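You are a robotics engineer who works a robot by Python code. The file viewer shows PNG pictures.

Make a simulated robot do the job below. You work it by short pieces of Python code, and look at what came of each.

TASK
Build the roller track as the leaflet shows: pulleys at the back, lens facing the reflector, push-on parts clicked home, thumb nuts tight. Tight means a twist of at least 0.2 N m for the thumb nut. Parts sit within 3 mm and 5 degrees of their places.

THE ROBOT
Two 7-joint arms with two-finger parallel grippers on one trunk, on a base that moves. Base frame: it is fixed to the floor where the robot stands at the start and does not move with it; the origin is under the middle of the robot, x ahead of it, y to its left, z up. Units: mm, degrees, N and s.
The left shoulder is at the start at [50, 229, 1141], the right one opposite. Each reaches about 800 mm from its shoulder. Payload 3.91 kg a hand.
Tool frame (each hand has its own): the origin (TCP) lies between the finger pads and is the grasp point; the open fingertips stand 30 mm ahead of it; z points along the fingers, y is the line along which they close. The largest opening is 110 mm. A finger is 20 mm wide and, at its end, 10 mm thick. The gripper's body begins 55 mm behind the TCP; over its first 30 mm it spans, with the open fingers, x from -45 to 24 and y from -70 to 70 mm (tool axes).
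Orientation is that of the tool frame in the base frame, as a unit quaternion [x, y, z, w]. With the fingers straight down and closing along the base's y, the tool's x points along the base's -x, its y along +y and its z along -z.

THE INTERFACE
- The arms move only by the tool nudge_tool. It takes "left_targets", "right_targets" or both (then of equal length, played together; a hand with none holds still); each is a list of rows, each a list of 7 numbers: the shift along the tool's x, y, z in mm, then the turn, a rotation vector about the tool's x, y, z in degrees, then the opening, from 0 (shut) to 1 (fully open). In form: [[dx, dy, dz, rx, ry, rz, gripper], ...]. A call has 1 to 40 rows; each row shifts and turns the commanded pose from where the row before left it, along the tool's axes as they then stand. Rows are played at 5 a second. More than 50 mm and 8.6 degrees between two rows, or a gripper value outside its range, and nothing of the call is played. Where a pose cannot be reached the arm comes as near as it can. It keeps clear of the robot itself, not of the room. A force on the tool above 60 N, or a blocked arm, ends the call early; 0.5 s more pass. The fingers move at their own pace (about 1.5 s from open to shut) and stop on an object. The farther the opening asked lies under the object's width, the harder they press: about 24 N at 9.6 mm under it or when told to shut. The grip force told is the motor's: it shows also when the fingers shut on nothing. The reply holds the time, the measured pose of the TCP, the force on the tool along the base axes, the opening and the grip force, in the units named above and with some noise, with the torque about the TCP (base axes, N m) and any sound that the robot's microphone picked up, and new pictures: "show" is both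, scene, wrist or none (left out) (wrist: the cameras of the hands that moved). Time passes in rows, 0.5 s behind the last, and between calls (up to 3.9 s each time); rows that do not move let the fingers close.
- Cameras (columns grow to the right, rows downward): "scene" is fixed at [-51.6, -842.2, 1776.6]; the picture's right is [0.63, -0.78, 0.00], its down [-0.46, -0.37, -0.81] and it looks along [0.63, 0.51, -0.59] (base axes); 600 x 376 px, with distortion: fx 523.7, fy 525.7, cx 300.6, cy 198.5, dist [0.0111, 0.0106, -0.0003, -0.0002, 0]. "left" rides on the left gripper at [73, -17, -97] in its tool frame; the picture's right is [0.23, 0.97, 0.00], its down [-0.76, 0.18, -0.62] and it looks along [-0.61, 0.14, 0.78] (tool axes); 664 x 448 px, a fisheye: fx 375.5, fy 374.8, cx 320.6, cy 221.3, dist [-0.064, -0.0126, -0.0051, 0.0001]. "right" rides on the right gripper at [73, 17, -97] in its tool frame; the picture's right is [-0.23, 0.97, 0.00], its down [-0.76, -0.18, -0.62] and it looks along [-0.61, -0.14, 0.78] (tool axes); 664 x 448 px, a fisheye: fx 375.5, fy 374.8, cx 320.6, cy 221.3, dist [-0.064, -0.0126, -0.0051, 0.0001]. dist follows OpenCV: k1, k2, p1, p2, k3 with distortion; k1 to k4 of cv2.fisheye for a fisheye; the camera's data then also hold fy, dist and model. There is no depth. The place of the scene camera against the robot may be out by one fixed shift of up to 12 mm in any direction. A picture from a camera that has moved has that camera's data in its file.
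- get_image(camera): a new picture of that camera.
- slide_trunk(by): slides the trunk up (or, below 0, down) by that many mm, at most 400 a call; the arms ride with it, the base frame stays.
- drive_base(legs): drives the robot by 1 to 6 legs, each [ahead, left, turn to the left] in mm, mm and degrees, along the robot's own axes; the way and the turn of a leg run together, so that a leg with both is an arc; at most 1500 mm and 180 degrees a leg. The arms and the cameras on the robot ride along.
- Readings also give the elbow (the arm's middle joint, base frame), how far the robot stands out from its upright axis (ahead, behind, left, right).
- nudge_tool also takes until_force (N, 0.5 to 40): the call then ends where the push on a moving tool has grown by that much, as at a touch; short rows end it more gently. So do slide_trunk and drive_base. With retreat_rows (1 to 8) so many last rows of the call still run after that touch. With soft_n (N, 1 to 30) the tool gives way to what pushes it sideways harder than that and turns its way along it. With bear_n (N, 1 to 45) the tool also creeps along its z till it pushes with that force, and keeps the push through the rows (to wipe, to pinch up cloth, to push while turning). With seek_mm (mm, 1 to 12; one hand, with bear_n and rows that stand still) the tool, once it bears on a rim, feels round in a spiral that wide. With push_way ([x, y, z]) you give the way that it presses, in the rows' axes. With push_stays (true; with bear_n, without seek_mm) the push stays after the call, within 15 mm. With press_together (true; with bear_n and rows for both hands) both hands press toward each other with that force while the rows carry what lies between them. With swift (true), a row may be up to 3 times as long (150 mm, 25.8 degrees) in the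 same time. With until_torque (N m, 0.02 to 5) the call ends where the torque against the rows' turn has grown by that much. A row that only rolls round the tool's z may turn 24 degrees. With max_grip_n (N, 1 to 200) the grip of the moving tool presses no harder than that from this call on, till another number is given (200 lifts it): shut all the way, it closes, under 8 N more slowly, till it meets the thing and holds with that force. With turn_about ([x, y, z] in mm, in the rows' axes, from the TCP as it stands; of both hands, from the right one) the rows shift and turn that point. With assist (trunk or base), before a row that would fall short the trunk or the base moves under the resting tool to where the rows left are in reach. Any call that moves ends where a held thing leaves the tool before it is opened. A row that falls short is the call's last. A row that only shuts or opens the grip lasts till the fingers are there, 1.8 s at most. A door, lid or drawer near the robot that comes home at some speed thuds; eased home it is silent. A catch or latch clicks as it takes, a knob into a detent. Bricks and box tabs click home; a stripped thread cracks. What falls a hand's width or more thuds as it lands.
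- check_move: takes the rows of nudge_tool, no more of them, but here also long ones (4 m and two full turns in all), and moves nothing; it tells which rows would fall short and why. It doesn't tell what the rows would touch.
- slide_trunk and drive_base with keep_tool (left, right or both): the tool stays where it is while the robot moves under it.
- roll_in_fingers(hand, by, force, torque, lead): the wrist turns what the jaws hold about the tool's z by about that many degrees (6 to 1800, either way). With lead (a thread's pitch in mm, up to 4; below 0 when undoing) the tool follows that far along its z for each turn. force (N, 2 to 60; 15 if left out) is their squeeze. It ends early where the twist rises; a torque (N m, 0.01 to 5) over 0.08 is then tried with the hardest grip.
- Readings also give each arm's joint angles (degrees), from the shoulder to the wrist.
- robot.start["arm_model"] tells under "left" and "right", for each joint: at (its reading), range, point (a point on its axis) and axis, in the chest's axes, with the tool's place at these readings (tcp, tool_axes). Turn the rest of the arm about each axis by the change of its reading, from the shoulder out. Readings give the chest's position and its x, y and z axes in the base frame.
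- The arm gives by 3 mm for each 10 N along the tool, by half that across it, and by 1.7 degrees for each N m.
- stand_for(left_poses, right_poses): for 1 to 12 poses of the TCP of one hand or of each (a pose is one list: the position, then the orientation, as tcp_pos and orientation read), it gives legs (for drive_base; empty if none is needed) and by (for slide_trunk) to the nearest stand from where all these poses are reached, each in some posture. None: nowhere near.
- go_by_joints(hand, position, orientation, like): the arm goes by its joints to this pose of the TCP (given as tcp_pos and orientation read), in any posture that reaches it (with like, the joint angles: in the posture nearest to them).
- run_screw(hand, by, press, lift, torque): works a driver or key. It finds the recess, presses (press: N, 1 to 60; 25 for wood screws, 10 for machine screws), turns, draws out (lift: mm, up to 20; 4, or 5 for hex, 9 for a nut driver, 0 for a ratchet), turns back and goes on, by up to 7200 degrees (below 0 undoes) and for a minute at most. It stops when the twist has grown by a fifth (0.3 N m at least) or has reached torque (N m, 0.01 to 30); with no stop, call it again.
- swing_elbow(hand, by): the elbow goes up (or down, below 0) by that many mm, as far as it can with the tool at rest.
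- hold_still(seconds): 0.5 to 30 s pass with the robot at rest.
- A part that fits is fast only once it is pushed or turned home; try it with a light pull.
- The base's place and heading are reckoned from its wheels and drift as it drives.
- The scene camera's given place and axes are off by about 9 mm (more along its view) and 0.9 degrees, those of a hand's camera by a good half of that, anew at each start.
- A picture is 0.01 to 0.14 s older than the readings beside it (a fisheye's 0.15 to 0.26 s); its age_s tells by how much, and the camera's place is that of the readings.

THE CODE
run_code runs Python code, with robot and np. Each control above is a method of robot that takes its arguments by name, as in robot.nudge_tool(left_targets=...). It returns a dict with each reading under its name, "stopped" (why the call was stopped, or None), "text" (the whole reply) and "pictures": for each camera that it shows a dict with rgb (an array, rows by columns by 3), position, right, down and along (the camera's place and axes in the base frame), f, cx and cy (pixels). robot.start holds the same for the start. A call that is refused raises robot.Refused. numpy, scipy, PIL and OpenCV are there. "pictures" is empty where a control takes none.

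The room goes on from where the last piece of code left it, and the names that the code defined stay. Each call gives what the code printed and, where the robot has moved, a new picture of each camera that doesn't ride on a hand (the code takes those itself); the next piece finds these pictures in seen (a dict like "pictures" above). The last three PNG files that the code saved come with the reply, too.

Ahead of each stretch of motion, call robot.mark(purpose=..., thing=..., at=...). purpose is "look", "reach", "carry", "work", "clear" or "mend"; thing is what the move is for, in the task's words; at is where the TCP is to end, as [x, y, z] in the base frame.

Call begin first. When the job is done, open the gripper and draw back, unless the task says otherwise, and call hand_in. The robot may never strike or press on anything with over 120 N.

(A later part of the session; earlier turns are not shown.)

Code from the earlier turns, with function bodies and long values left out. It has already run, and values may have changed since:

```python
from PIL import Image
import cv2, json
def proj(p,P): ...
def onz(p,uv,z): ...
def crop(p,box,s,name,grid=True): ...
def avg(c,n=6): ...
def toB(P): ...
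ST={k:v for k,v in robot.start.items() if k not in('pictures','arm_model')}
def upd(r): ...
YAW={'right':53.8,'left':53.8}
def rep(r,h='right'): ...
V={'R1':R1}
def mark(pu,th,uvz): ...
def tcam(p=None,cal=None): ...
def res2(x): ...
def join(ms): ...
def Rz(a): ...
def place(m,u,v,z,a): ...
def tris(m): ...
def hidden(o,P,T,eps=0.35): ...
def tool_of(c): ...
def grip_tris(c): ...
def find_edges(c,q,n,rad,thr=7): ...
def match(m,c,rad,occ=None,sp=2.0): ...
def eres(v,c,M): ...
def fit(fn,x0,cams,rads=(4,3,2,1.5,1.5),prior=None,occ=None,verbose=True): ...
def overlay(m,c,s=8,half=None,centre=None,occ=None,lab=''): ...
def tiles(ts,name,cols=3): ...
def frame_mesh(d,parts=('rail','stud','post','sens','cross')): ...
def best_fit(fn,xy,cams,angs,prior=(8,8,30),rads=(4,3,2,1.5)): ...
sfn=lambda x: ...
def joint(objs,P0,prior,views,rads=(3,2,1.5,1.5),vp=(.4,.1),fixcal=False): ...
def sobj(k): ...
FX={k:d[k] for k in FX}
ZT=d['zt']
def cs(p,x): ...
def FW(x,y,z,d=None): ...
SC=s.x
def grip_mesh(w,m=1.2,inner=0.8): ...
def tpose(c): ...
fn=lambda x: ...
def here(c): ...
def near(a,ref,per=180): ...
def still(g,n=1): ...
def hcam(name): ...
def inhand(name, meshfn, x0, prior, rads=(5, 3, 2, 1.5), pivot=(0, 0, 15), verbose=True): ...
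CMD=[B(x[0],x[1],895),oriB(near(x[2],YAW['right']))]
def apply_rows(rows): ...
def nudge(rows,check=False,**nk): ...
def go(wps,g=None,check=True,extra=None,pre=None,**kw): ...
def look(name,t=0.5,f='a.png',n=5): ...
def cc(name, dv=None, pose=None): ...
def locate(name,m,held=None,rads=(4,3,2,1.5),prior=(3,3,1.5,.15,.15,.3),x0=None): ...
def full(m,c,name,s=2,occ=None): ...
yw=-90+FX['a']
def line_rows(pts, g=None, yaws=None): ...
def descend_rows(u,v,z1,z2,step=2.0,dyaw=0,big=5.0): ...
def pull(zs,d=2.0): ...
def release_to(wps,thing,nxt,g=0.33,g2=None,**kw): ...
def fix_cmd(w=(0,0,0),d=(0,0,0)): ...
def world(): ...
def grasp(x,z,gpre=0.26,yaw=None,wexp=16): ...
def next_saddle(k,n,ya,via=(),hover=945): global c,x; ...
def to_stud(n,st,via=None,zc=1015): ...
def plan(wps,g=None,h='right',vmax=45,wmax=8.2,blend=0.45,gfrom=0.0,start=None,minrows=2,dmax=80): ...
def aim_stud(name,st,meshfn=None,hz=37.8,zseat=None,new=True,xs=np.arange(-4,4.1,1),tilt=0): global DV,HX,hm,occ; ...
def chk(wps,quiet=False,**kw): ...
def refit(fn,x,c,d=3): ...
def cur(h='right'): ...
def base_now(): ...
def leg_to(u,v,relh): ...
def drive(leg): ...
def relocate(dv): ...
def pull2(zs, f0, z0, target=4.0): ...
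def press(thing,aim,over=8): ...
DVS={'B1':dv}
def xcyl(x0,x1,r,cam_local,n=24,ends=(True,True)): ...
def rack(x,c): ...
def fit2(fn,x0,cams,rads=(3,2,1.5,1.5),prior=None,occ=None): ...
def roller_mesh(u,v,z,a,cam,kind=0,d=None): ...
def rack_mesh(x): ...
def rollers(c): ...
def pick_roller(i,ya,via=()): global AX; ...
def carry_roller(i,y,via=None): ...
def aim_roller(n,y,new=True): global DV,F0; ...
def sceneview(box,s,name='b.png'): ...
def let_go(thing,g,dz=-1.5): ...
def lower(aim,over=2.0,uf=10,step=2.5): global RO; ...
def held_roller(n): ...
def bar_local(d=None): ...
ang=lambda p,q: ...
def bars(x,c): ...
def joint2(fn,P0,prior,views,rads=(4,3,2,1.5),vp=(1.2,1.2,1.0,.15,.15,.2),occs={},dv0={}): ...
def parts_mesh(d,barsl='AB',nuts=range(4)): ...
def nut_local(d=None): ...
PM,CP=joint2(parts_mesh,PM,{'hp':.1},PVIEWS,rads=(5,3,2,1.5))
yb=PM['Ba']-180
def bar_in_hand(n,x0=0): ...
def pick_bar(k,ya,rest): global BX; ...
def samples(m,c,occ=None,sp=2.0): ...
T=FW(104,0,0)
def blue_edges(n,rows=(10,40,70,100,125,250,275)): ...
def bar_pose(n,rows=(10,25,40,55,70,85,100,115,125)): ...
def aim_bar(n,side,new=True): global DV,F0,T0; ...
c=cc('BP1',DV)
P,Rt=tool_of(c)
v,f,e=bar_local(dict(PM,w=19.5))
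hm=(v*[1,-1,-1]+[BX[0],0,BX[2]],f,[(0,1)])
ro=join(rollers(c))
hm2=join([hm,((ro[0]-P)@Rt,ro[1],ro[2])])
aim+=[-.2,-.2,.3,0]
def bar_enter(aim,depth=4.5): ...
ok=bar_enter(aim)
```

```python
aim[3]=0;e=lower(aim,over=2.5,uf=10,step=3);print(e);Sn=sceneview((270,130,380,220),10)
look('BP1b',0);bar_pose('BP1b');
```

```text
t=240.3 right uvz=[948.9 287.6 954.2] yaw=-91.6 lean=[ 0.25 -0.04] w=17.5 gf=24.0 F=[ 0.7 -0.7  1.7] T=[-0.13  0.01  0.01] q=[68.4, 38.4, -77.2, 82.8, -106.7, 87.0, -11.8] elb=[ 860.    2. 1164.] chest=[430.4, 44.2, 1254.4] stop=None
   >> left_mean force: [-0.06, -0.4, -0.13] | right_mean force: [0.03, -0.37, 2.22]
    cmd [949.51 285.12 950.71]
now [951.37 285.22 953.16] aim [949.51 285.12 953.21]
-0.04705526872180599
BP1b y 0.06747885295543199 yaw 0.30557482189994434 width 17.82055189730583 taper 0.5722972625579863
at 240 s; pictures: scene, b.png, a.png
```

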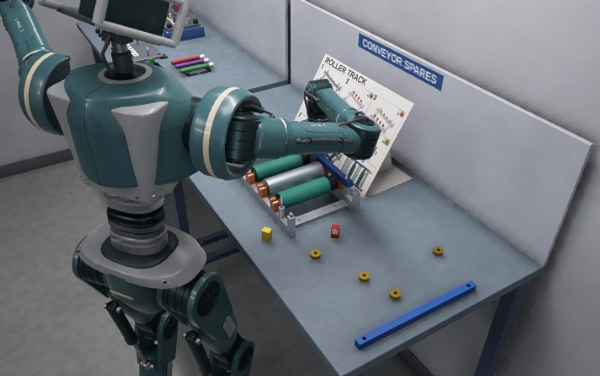

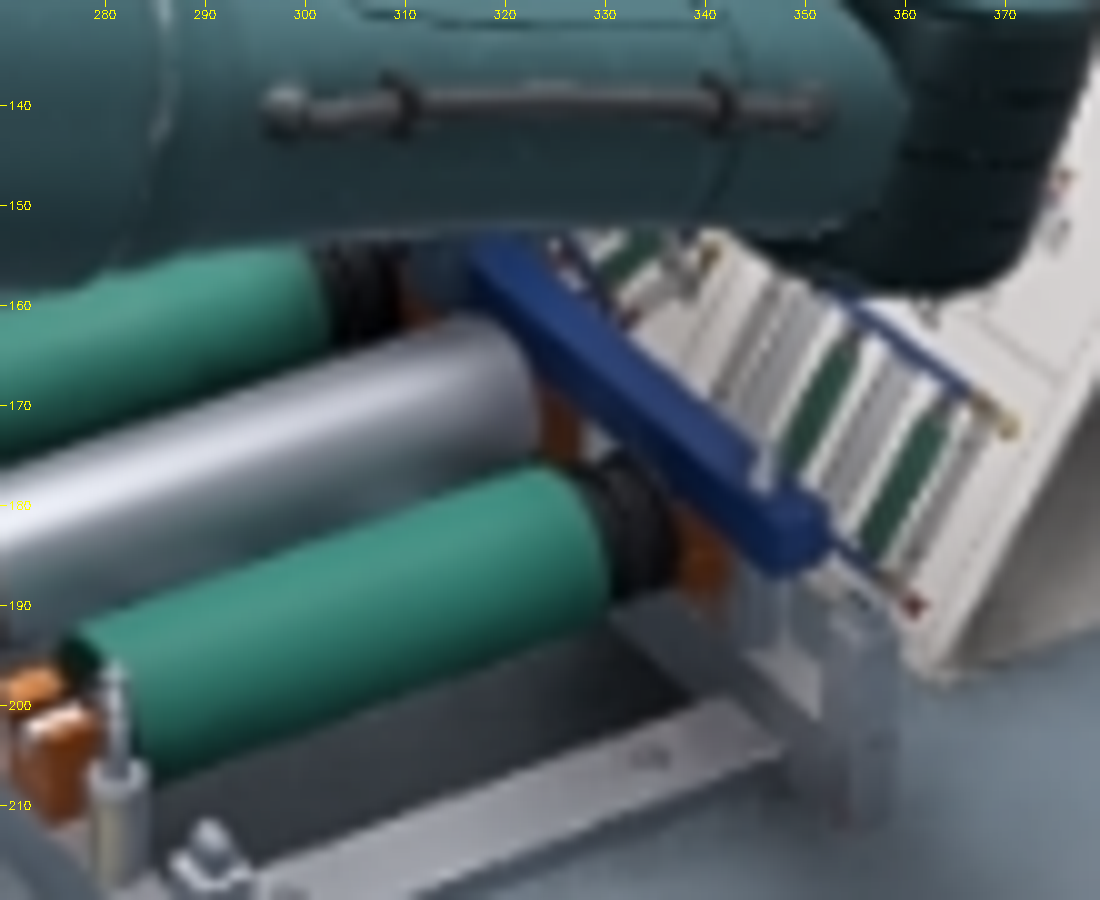

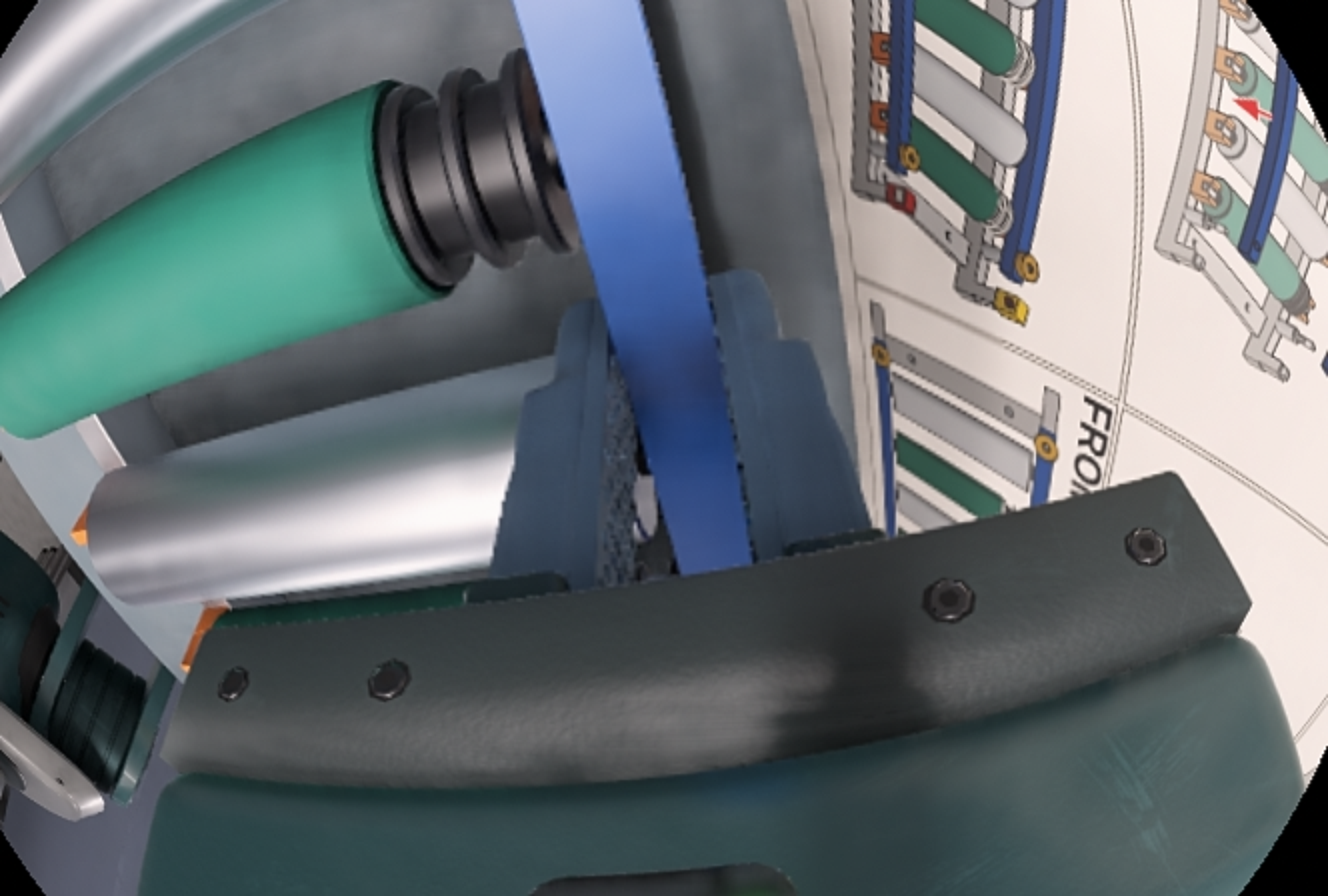

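```python
EXTRA=[place(bar_local(PM),*FW(104,0,FX['pz']),90+FX['a'])]
P=let_go('blue bar 1',0.3,dz=-2);fix_cmd((0,-.05,.15),(-.7,.2,0));P=toB(CMD[0]);ya=PM['Aa']-180
mark('reach','blue bar 2',(PM['Au'],PM['Av'],891))
go([(P[0],P[1],1018,YAW['right']),(900,60,1015,-125),(PM['Au']-25,PM['Av']+1,990,ya)],g=0.36,dmax=40)
c=look('BA1');W=parts_mesh(PM,'A');dv,c,_=locate('BA1',W,rads=(12,8,5,3,2,1.5),prior=(5,5,1.5,.15,.15,.5));full(W,c,'b.png');DVS['BA1']=dv
```

```text
t=241.2 right uvz=[948.1 288.9 954. ] yaw=-91.4 lean=[-0.28  0.2 ] w=32.4 gf=0.1 F=[0.3 0.6 0. ] T=[-0.02 -0.02  0.03] q=[68.4, 38.5, -77.1, 82.7, -106.3, 86.9, -12.0] elb=[ 857.    1. 1167.] chest=[430.6, 44.3, 1254.4] stop=None
    cmd [949.51 285.12 952.71]
t=245.1 right uvz=[ 806.6 -288.5  990.2] yaw=-182.1 lean=[0.06 0.36] w=39.6 gf=0.1 F=[-0.2 -0.5  0.3] T=[-0.03  0.02 -0.02] q=[62.8, 132.5, -99.8, 106.3, -78.4, 56.6, 4.3] elb=[ 555. -281. 1342.] chest=[430.2, 43.9, 1256.5] stop=None
    cmd [ 801.67 -290.15  990.  ]
locate [ 2.24 -0.58  0.49  0.17  0.06  0.35] sd [0.28 0.17 0.29 0.07 0.11 0.06] n 424 / 424 rms 0.34 good 0.81
at 246 s; pictures: scene, a.png, b.png
```

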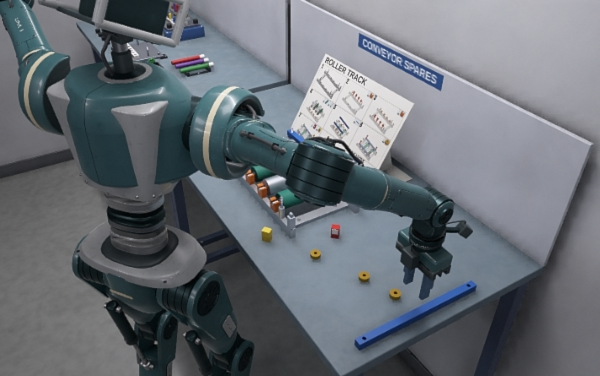

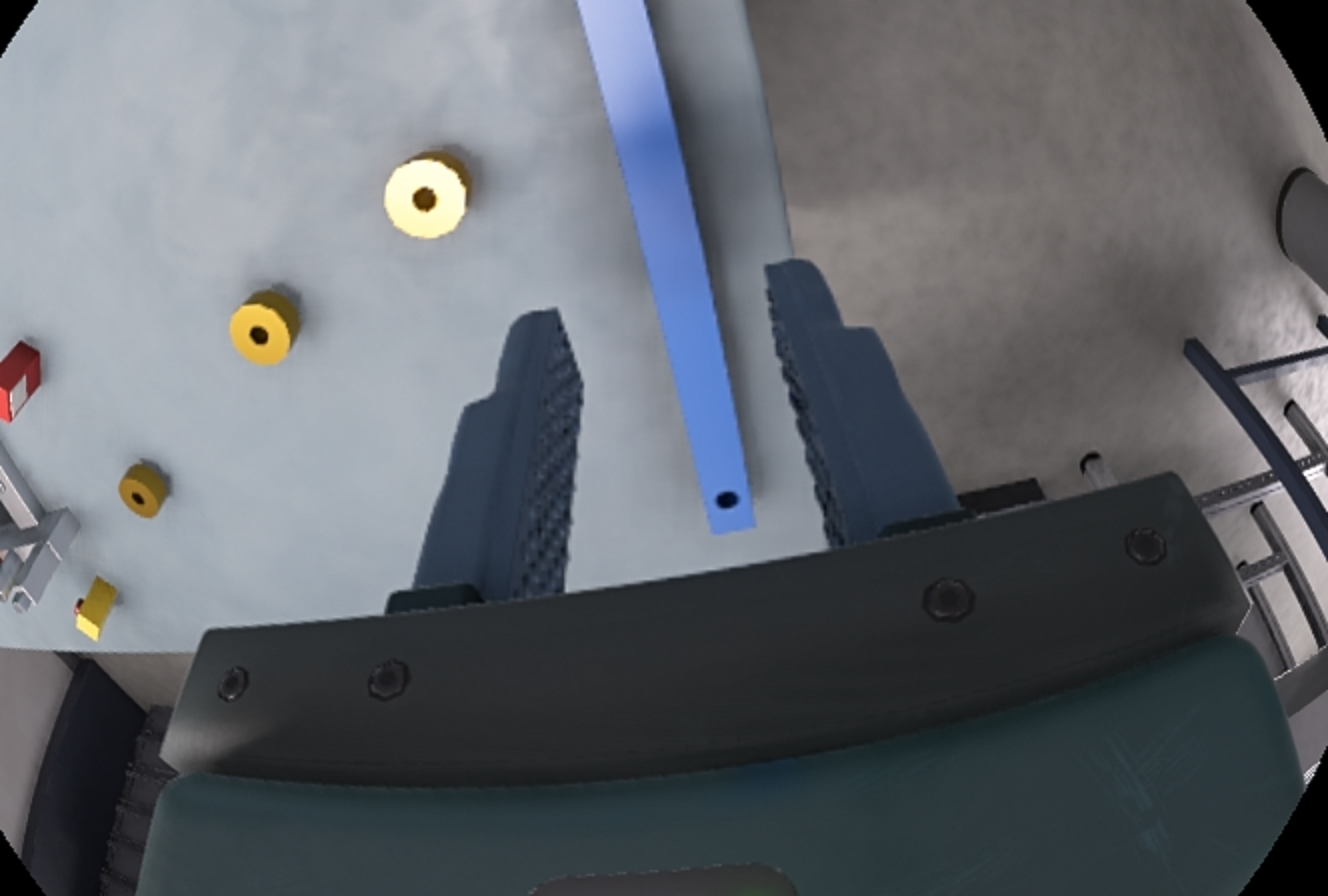

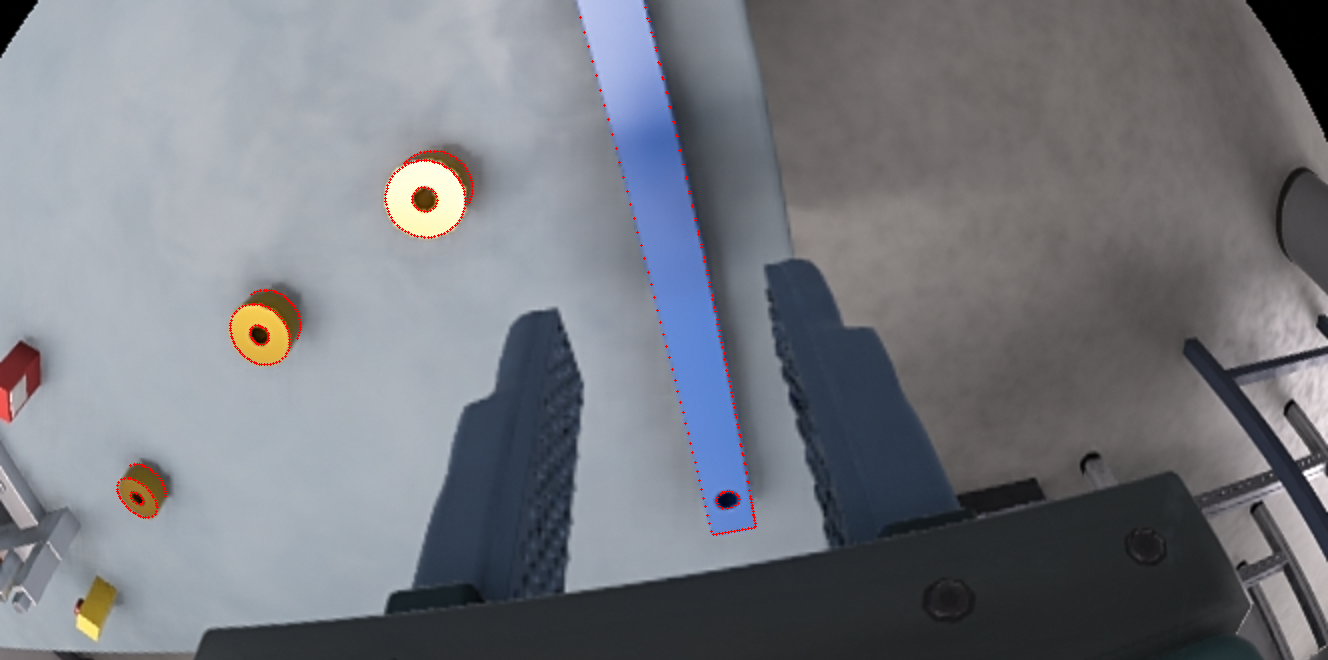

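```python
fix_cmd((0,0,.2),(dv[0],dv[1],.3))
pick_bar('A',ya,'');bar_pose('BGA');Image.open('a.png').save('c.png')
T=FW(-104,-BX[0],0);P=toB(CMD[0]);mark('carry','blue bar 2 onto the front posts',(T[0],T[1],953))
go([(P[0],P[1],990,ya),(860,20,1020,yw),(T[0],T[1],1020,yw),(T[0],T[1],995,yw)],dmax=50,vmax=40)
aim=aim_bar('BP2',-1);Sn=sceneview((215,130,335,230),9)
```

```text
t=247.2 right uvz=[ 830.1 -288.2  890.9] yaw=-182.3 lean=[0.32 0.16] w=32.4 gf=0.0 F=[0.7 0.5 0.7] T=[0.01 0.   0.  ] q=[67.1, 117.9, -116.0, 95.6, -80.4, 43.0, 7.1] elb=[ 618. -289. 1298.] chest=[430.6, 44.0, 1255.4] stop=None
    cmd [ 826.67 -291.15  891.  ]
t=248.1 right uvz=[ 830.4 -288.   890.8] yaw=-182.3 lean=[ 0.02 -0.11] w=17.7 gf=24.2 F=[-0.2  0.  -0.1] T=[ 0.   -0.04  0.05] q=[66.7, 117.7, -115.7, 95.7, -81.0, 43.2, 7.8] elb=[ 621. -287. 1300.] chest=[430.7, 43.9, 1255.4] stop=None
   >> left_mean force: [0.24, 0.0, 0.09] | right_mean force: [0.25, -0.44, 0.2]
    cmd [ 826.67 -291.15  891.  ]
fit [ 0.08 34.13 -2.77 -0.24] [55] rms 0.46
locate [-0.49  1.65 -0.75 -0.11 -0.01 -0.24] sd [0.3  0.26 0.47 0.09 0.14 0.08] n 283 / 297 rms 0.25 good 0.89
bar in hand [ 0.56  1.56 33.3 ]
BGA y 0.11318289460167819 yaw 0.2193683394406485 width 17.742134129339888 taper 0.5666553375128621
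t=253.1 right uvz=[739.3 293.9 995. ] yaw=-91.8 lean=[0.07 0.09] w=17.7 gf=24.1 F=[ 0.6  0.2 -1.8] T=[-0.03  0.01  0.  ] q=[66.3, 34.8, -78.7, 120.8, -108.1, 97.5, 28.6] elb=[ 858.   19. 1153.] chest=[430.8, 43.9, 1255.8] stop=None
    cmd [740.32 291.85 995.  ]
load [0.06, 0.02, -1.53] [ 0.01  0.03 -0.01]
BP2 y 0.35185699172169027 yaw 0.24438363747717867 width 17.218854972980196 taper 0.3610477458531203
locate [-0.64  0.67 -0.63  0.15 -0.05 -0.03] sd [0.15 0.25 0.34 0.09 0.1  0.06] n 528 / 567 rms 0.34 good 0.77
aim [740.83 291.09 952.95   0.03] shift [ 0.51 -0.75]
at 254 s; pictures: scene, c.png, a.png, b.png
```

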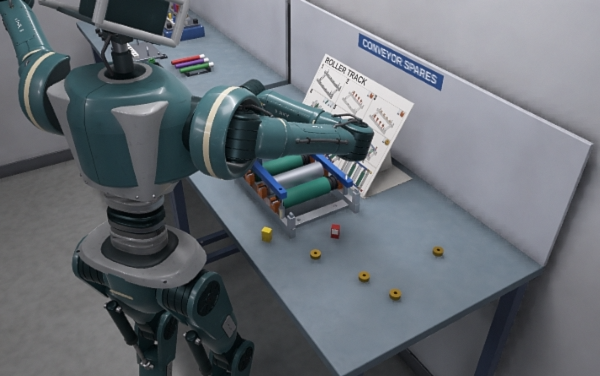

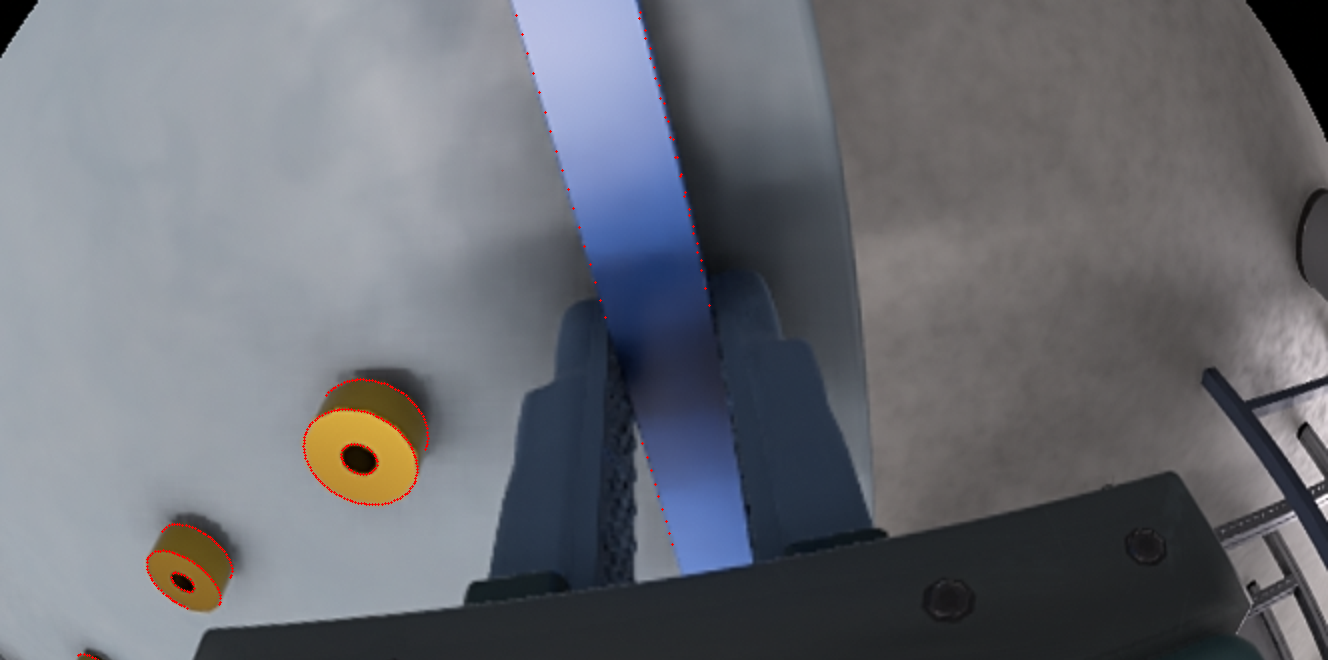

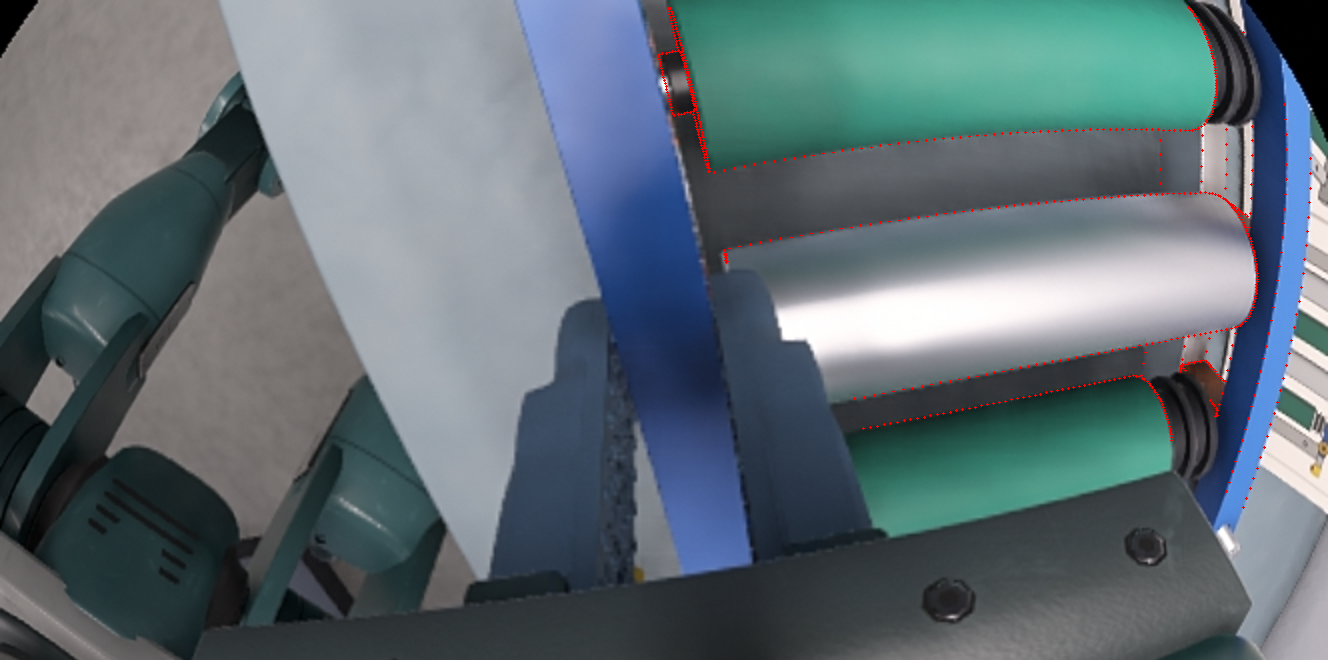

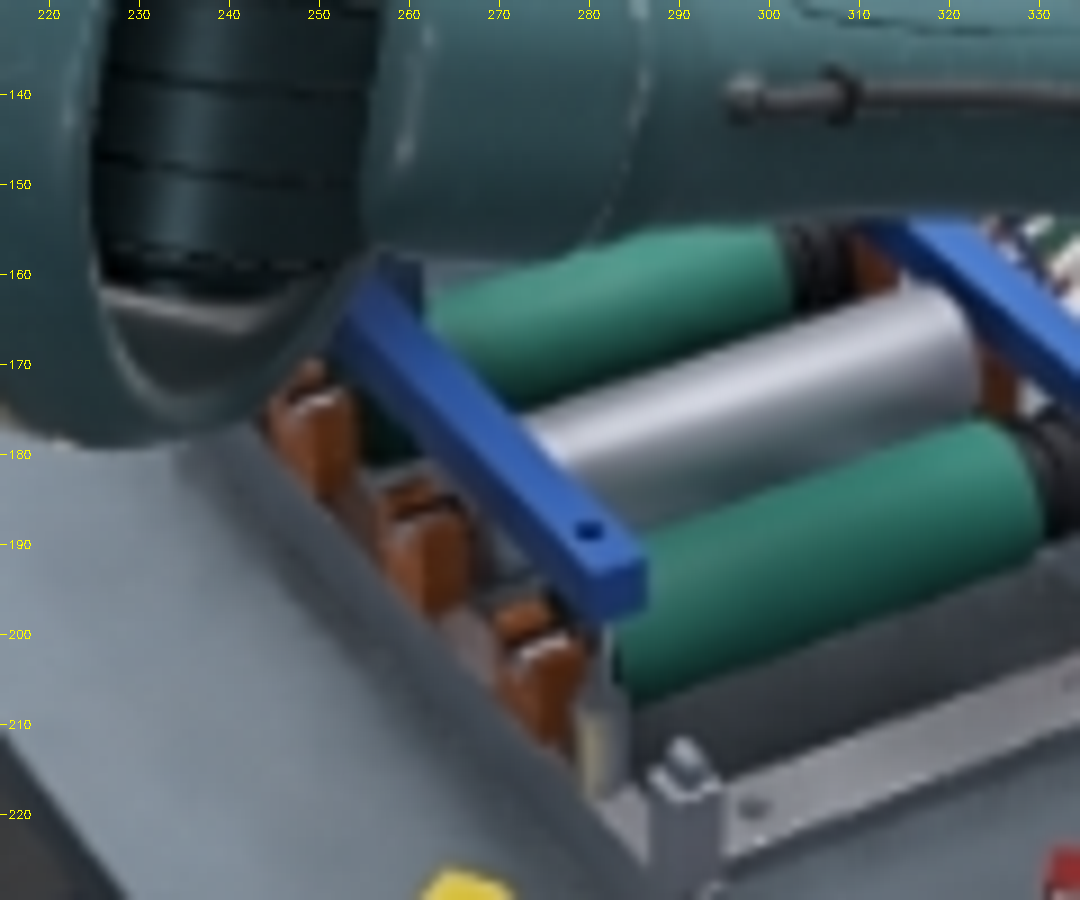

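```python
aim[3]+=.1
ok=bar_enter(aim);print(ok)
if ok:
    aim[3]=0;e=lower(aim,over=2.5,uf=10,step=3);print(e)
Sn=sceneview((215,130,335,230),9)
# the nuts' flats, from the close pictures
def plan_view(c,ctr,z,half=20,s=10):
    xs=np.arange(half,-half,-1/s);X,Y=np.meshgrid(xs,xs,indexing='ij');uv=proj(c,np.c_[X.ravel()+ctr[0],Y.ravel()+ctr[1],np.full(X.size,z)]).astype(np.float32)
    return cv2.remap(c['rgb'],uv[:,0].reshape(X.shape),uv[:,1].reshape(X.shape),cv2.INTER_CUBIC)
nu=lambda i:(PM[f'n{i}u'],PM[f'n{i}v'])
NV=[(CP['D2'],1),(CP['D1'],1),(cc('BGA',DVS['BGA']),2),(CP['F1'],3),(cc('BGB',DVS['BGB']),3),(CP['E1'],2)]
tiles([plan_view(c,nu(i),ZT+PM['nh']) for c,i in NV],'a.png')
def nut_poly(c,ctr,z):
    t=np.arange(180)*2*np.pi/180;rr=np.arange(11.5,15,.05);P=np.stack([ctr[0]+np.cos(t)[:,None]*rr,ctr[1]+np.sin(t)[:,None]*rr,np.full((180,len(rr)),z)],-1)
    uv=proj(c,P.reshape(-1,3)).astype(np.float32).reshape(180,-1,2);im=cv2.remap(c['rgb'].astype(np.float32),uv[...,0],uv[...,1],cv2.INTER_CUBIC)
    G=np.linalg.norm(im[:,8:]-im[:,:-8],axis=2);r=rr[4:-4][G.argmax(1)];Fq=np.fft.rfft(r)/90;k=np.argmax(abs(Fq[8:25]))+8
    print('n',k,'amp %.2f'%abs(Fq[k]),'corner at %.1f'%(np.degrees(-np.angle(Fq[k]))/k),'r %.2f'%r.mean());return np.degrees(-np.angle(Fq[12]))/12
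for c,i in NV: print(i,end=' ');nut_poly(c,nu(i),ZT+PM['nh'])
```

```text
t=256.0 right uvz=[740.8 292.9 982.7] yaw=-91.7 lean=[ 0.09 -0.07] w=17.7 gf=23.6 F=[ 0.8  0.2 -1.3] T=[ 0.   -0.01  0.03] q=[65.1, 35.0, -79.7, 120.2, -109.8, 96.3, 27.9] elb=[ 854.   16. 1149.] chest=[430.7, 44.0, 1255.7] stop=None
   >> left_mean force: [0.09, 0.19, 0.01] | right_mean force: [0.27, -0.96, -1.67]
    cmd [740.83 291.09 982.3 ]
dF [ 0.51 -0.86 -0.14] dT [-0.01 -0.03  0.04]
True
t=257.8 right uvz=[740.1 293.  973.2] yaw=-91.7 lean=[ 0.09 -0.07] w=17.7 gf=24.1 F=[ 0.3 -0.5  0.8] T=[0.   0.03 0.05] q=[64.2, 35.0, -80.4, 119.7, -111.1, 95.3, 27.5] elb=[ 851.   15. 1146.] chest=[430.4, 43.9, 1255.6] stop=stopped in row 6 (right hand): the force on the tool changed by as much as was asked; the commanded pose now lies on the row's line, as far along as the tool got
   >> stopped in row 6 (right hand): the force on the tool changed by as much as was asked; the commanded pose now lies on the row's line, as far along as the tool got
    cmd [740.06 292.98 973.2 ]
now [740.07 291.16 972.8 ] aim [740.83 291.09 952.95]
19.85294473127817
1 n 12 amp 0.17 corner at -0.1 r 13.18
1 n 12 amp 0.18 corner at 1.4 r 13.17
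2 n 12 amp 0.14 corner at -8.6 r 13.17
3 n 12 amp 0.23 corner at 13.5 r 13.35
3 n 8 amp 0.16 corner at -10.7 r 13.27
2 n 21 amp 0.12 corner at -3.0 r 13.26
at 258 s; pictures: scene, b.png, a.png
```

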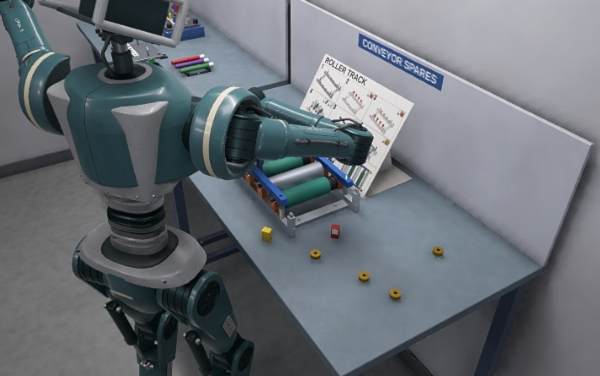

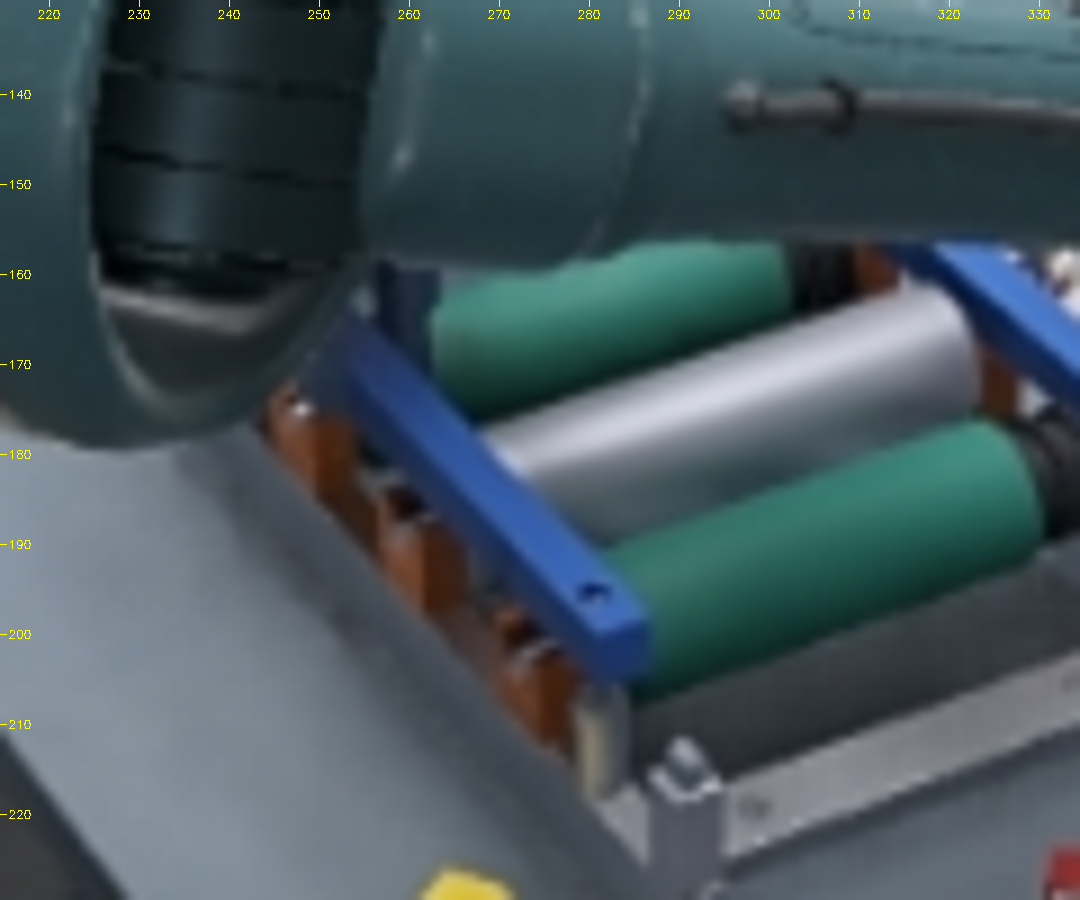

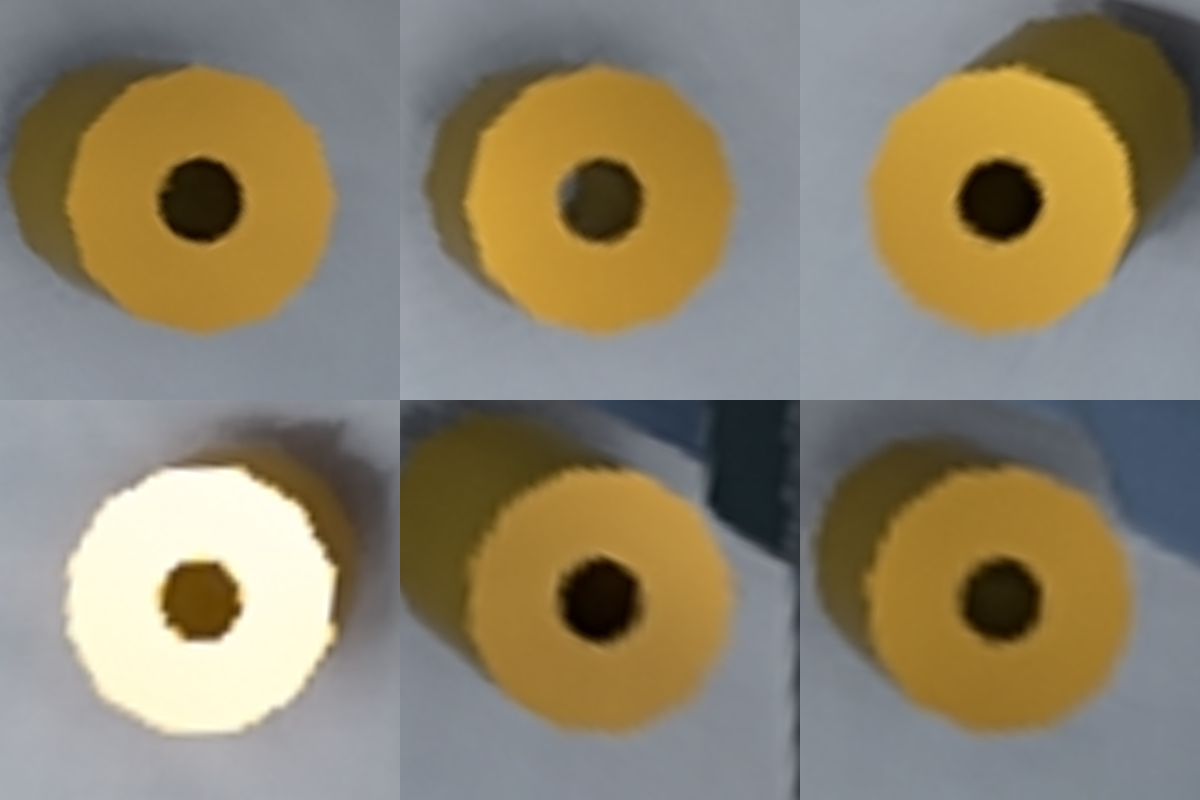

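```python
F0s,T0s=F0,T0
a2=aim_bar('BP2b',-1);print(toB(CMD[0]));F0,T0=F0s,T0s
r=upd(robot.hold_still(seconds=0.5));rep(r)
```

```text
load [0.17, -0.27, 0.24] [-0.02 -0.01  0.08]
BP2b y 0.36128819950333657 yaw 0.2580348587649198 width 17.32772270598488 taper 0.36283440633823527
locate [-0.7   0.89 -0.18  0.17 -0.14 -0.04] sd [0.12 0.22 0.31 0.08 0.09 0.05] n 483 / 534 rms 0.31 good 0.77
aim [740.84 290.87 952.49  -0.09] shift [ 0.01 -0.23]
[740.83 291.09 972.8 ]
t=258.8 right uvz=[740.1 293.  973.2] yaw=-91.7 lean=[ 0.09 -0.07] w=17.7 gf=23.8 F=[ 0.6  0.3 -0.4] T=[-0.03 -0.05  0.12] q=[64.2, 35.0, -80.4, 119.7, -111.1, 95.3, 27.5] elb=[ 851.   15. 1146.] chest=[430.6, 44.0, 1255.7] stop=None
   >> left_mean force: [0.03, -0.34, -0.6] | right_mean force: [0.07, -0.08, 0.11]
at 259 s; pictures: scene, a.png
```

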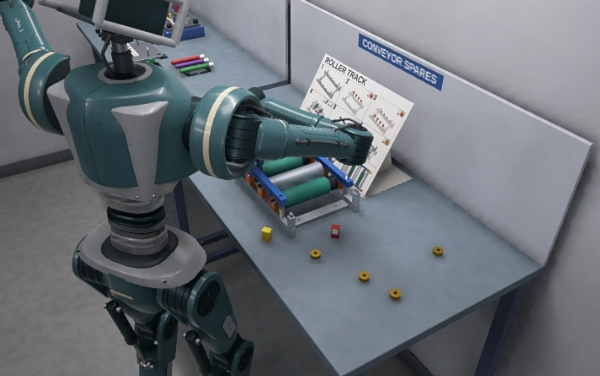

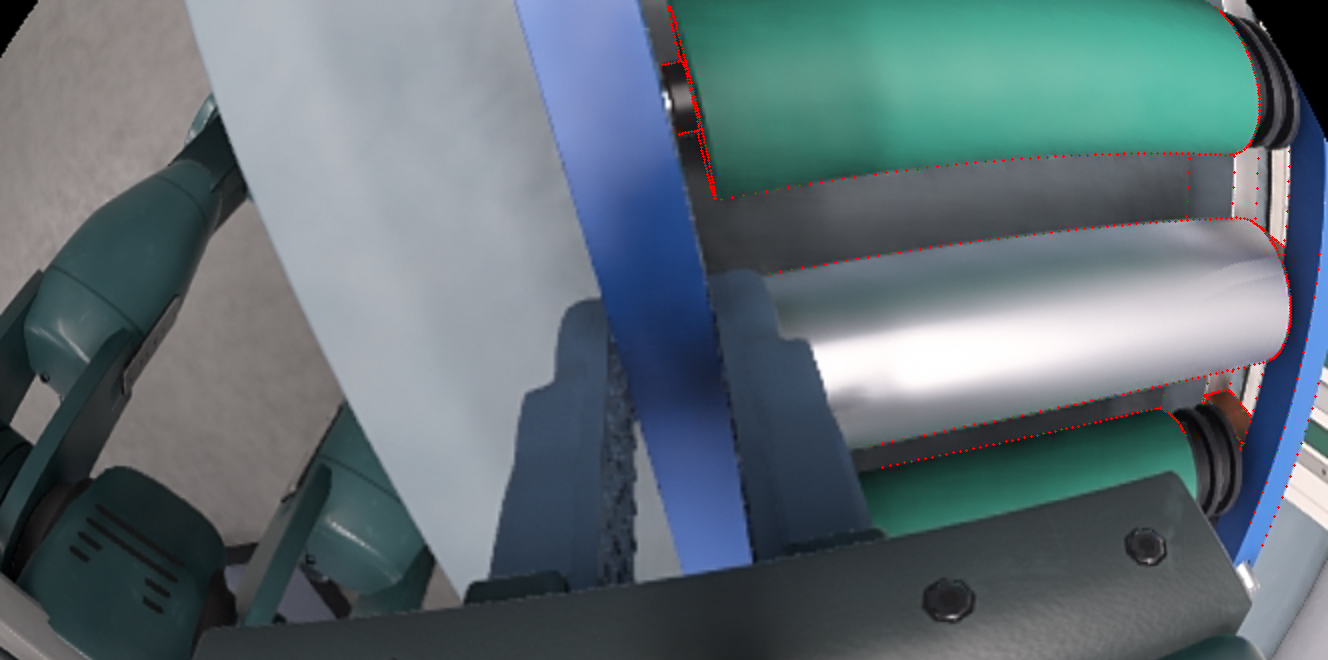

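```python
P=toB(CMD[0]);aim[:2]+=[.2,-.7]
r=nudge(line_rows([[aim[0],aim[1],P[2]+.5]],yaws=[.15])+still(0,2))
e=lower(aim,over=2.5,uf=8,step=2.5);print(e)
```

```text
t=259.7 right uvz=[740.1 292.9 973.7] yaw=-91.6 lean=[0.07 0.09] w=17.7 gf=24.0 F=[-0.4 -0.3 -1.1] T=[ 0.01 -0.02  0.  ] q=[64.2, 35.0, -80.4, 119.8, -111.0, 95.3, 27.3] elb=[ 851.   15. 1146.] chest=[430.8, 44.0, 1255.7] stop=None
   >> left_mean force: [-0.1, -0.1, -0.09] | right_mean force: [-0.04, 0.04, -1.18]
    cmd [741.03 290.39 973.3 ]
t=260.8 right uvz=[740.3 292.9 973.2] yaw=-91.4 lean=[-0.02  0.16] w=17.7 gf=24.5 F=[-0.1  0.7  0.9] T=[-0.02  0.02 -0.01] q=[64.2, 35.1, -80.4, 119.7, -111.1, 95.3, 27.2] elb=[ 851.   15. 1146.] chest=[430.5, 44.0, 1255.7] stop=stopped in row 3 (right hand): the force on the tool changed by as much as was asked; the commanded pose now lies on the row's line, as far along as the tool got
   >> stopped in row 3 (right hand): the force on the tool changed by as much as was asked; the commanded pose now lies on the row's line, as far along as the tool got
    cmd [740.28 292.94 973.2 ]
now [741.22 290.46 972.8 ] aim [741.03 290.39 952.95]
19.85294473127817
at 261 s; pictures: scene
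```

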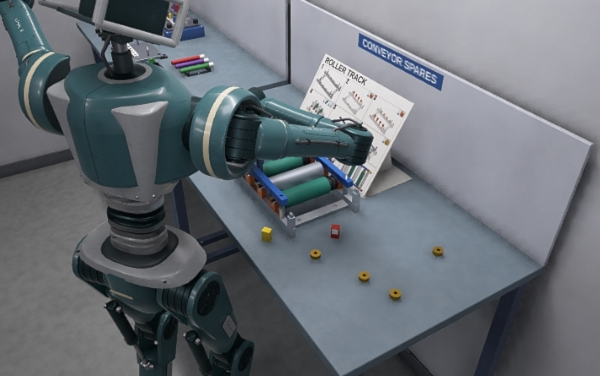

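```python
P=toB(CMD[0]);aim[1]-=1.2
r=nudge(line_rows([[aim[0],aim[1]+.5,P[2]+.8],[aim[0],aim[1],P[2]+.8]])+still(0,2))
e=lower(aim,over=2.5,uf=8,step=2.5);print(e)
```

```text
t=261.6 right uvz=[740.5 292.3 974. ] yaw=-91.4 lean=[0. 0.] w=17.7 gf=24.4 F=[-0.4  0.3 -1.7] T=[ 0.03 -0.03  0.  ] q=[64.2, 35.3, -80.3, 120.0, -111.0, 95.3, 27.2] elb=[ 852.   12. 1145.] chest=[430.7, 44.0, 1255.7] stop=None
   >> left_mean force: [-0.4, 0.02, 0.21] | right_mean force: [0.28, -0.17, -1.84]
    cmd [741.03 289.19 973.6 ]
t=264.1 right uvz=[741.2 293.4 956.2] yaw=-91.4 lean=[0. 0.] w=17.7 gf=23.9 F=[-0.3  0.6  0.1] T=[ 0.04 -0.01  0.03] q=[62.4, 35.2, -81.8, 118.7, -113.6, 93.4, 26.4] elb=[ 848.   13. 1135.] chest=[430.5, 44.0, 1255.7] stop=stopped in row 10 (right hand): the force on the tool changed by as much as was asked; the commanded pose now lies on the row's line, as far along as the tool got
   >> stopped in row 10 (right hand): the force on the tool changed by as much as was asked; the commanded pose now lies on the row's line, as far along as the tool got
    cmd [741.2  293.36 956.2 ]
now [741.73 290.27 955.8 ] aim [741.03 289.19 952.95]
2.8529447312781713
at 264 s; pictures: scene
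```

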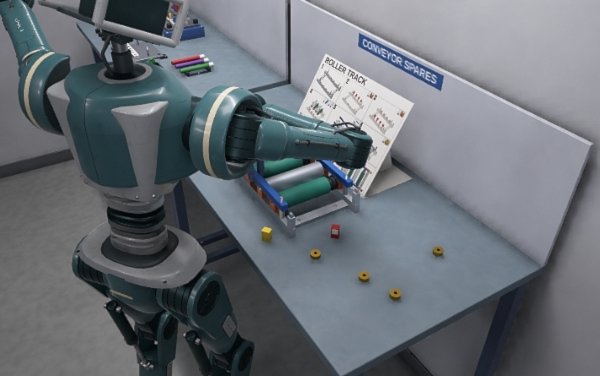

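```python
a2=aim_bar('BP2c',-1)
rws=(10,40,70,100,125,275);print(np.c_[blue_edges('BGA',rws),blue_edges('BP2',rws),blue_edges('BP2c',rws)])
Sn=avg('scene',6);cn=cs(Sn,SC)
m=join([place(bar_local(PM),*FW(s*104,0,FX['pz']),90+FX['a']) for s in(1,-1)])
tiles([overlay(join([m,frame_mesh(FX)]),cn,14,30,np.array([278,205]),occ=join(rollers(cn))),overlay(join([m,frame_mesh(FX)]),cn,14,30,np.array([342,185]),occ=join(rollers(cn)))],'b.png')
tiles([crop(V[n],(240,0,400,290),3,None) for n in ['BGA','BP2c']],'c.png')
```

```text
load [0.01, -0.36, -0.47] [ 0.09 -0.    0.05]
BP2c y 0.3593548126897721 yaw 0.26988777950971815 width 17.307224662101753 taper 0.3395028435510304
locate [-0.78  2.1  -0.99  0.23 -0.11  0.08] sd [0.08 0.2  0.31 0.08 0.08 0.05] n 449 / 502 rms 0.33 good 0.77
aim [740.94 289.62 953.31  -0.36] shift [-0.09  0.43]
[[257.18 322.04 259.57 322.29 259.54 322.43]
 [265.91 329.69 268.43 329.2  268.51 329.55]
 [275.22 336.62 277.32 335.85 277.19 335.77]
 [284.44 343.57 286.33 343.1  286.28 343.36]
 [292.01 349.14 293.8  349.19 293.69 349.1 ]
 [336.64 375.29 337.77 374.91 337.75 374.86]]
at 265 s; pictures: scene, a.png, b.png, c.png
```

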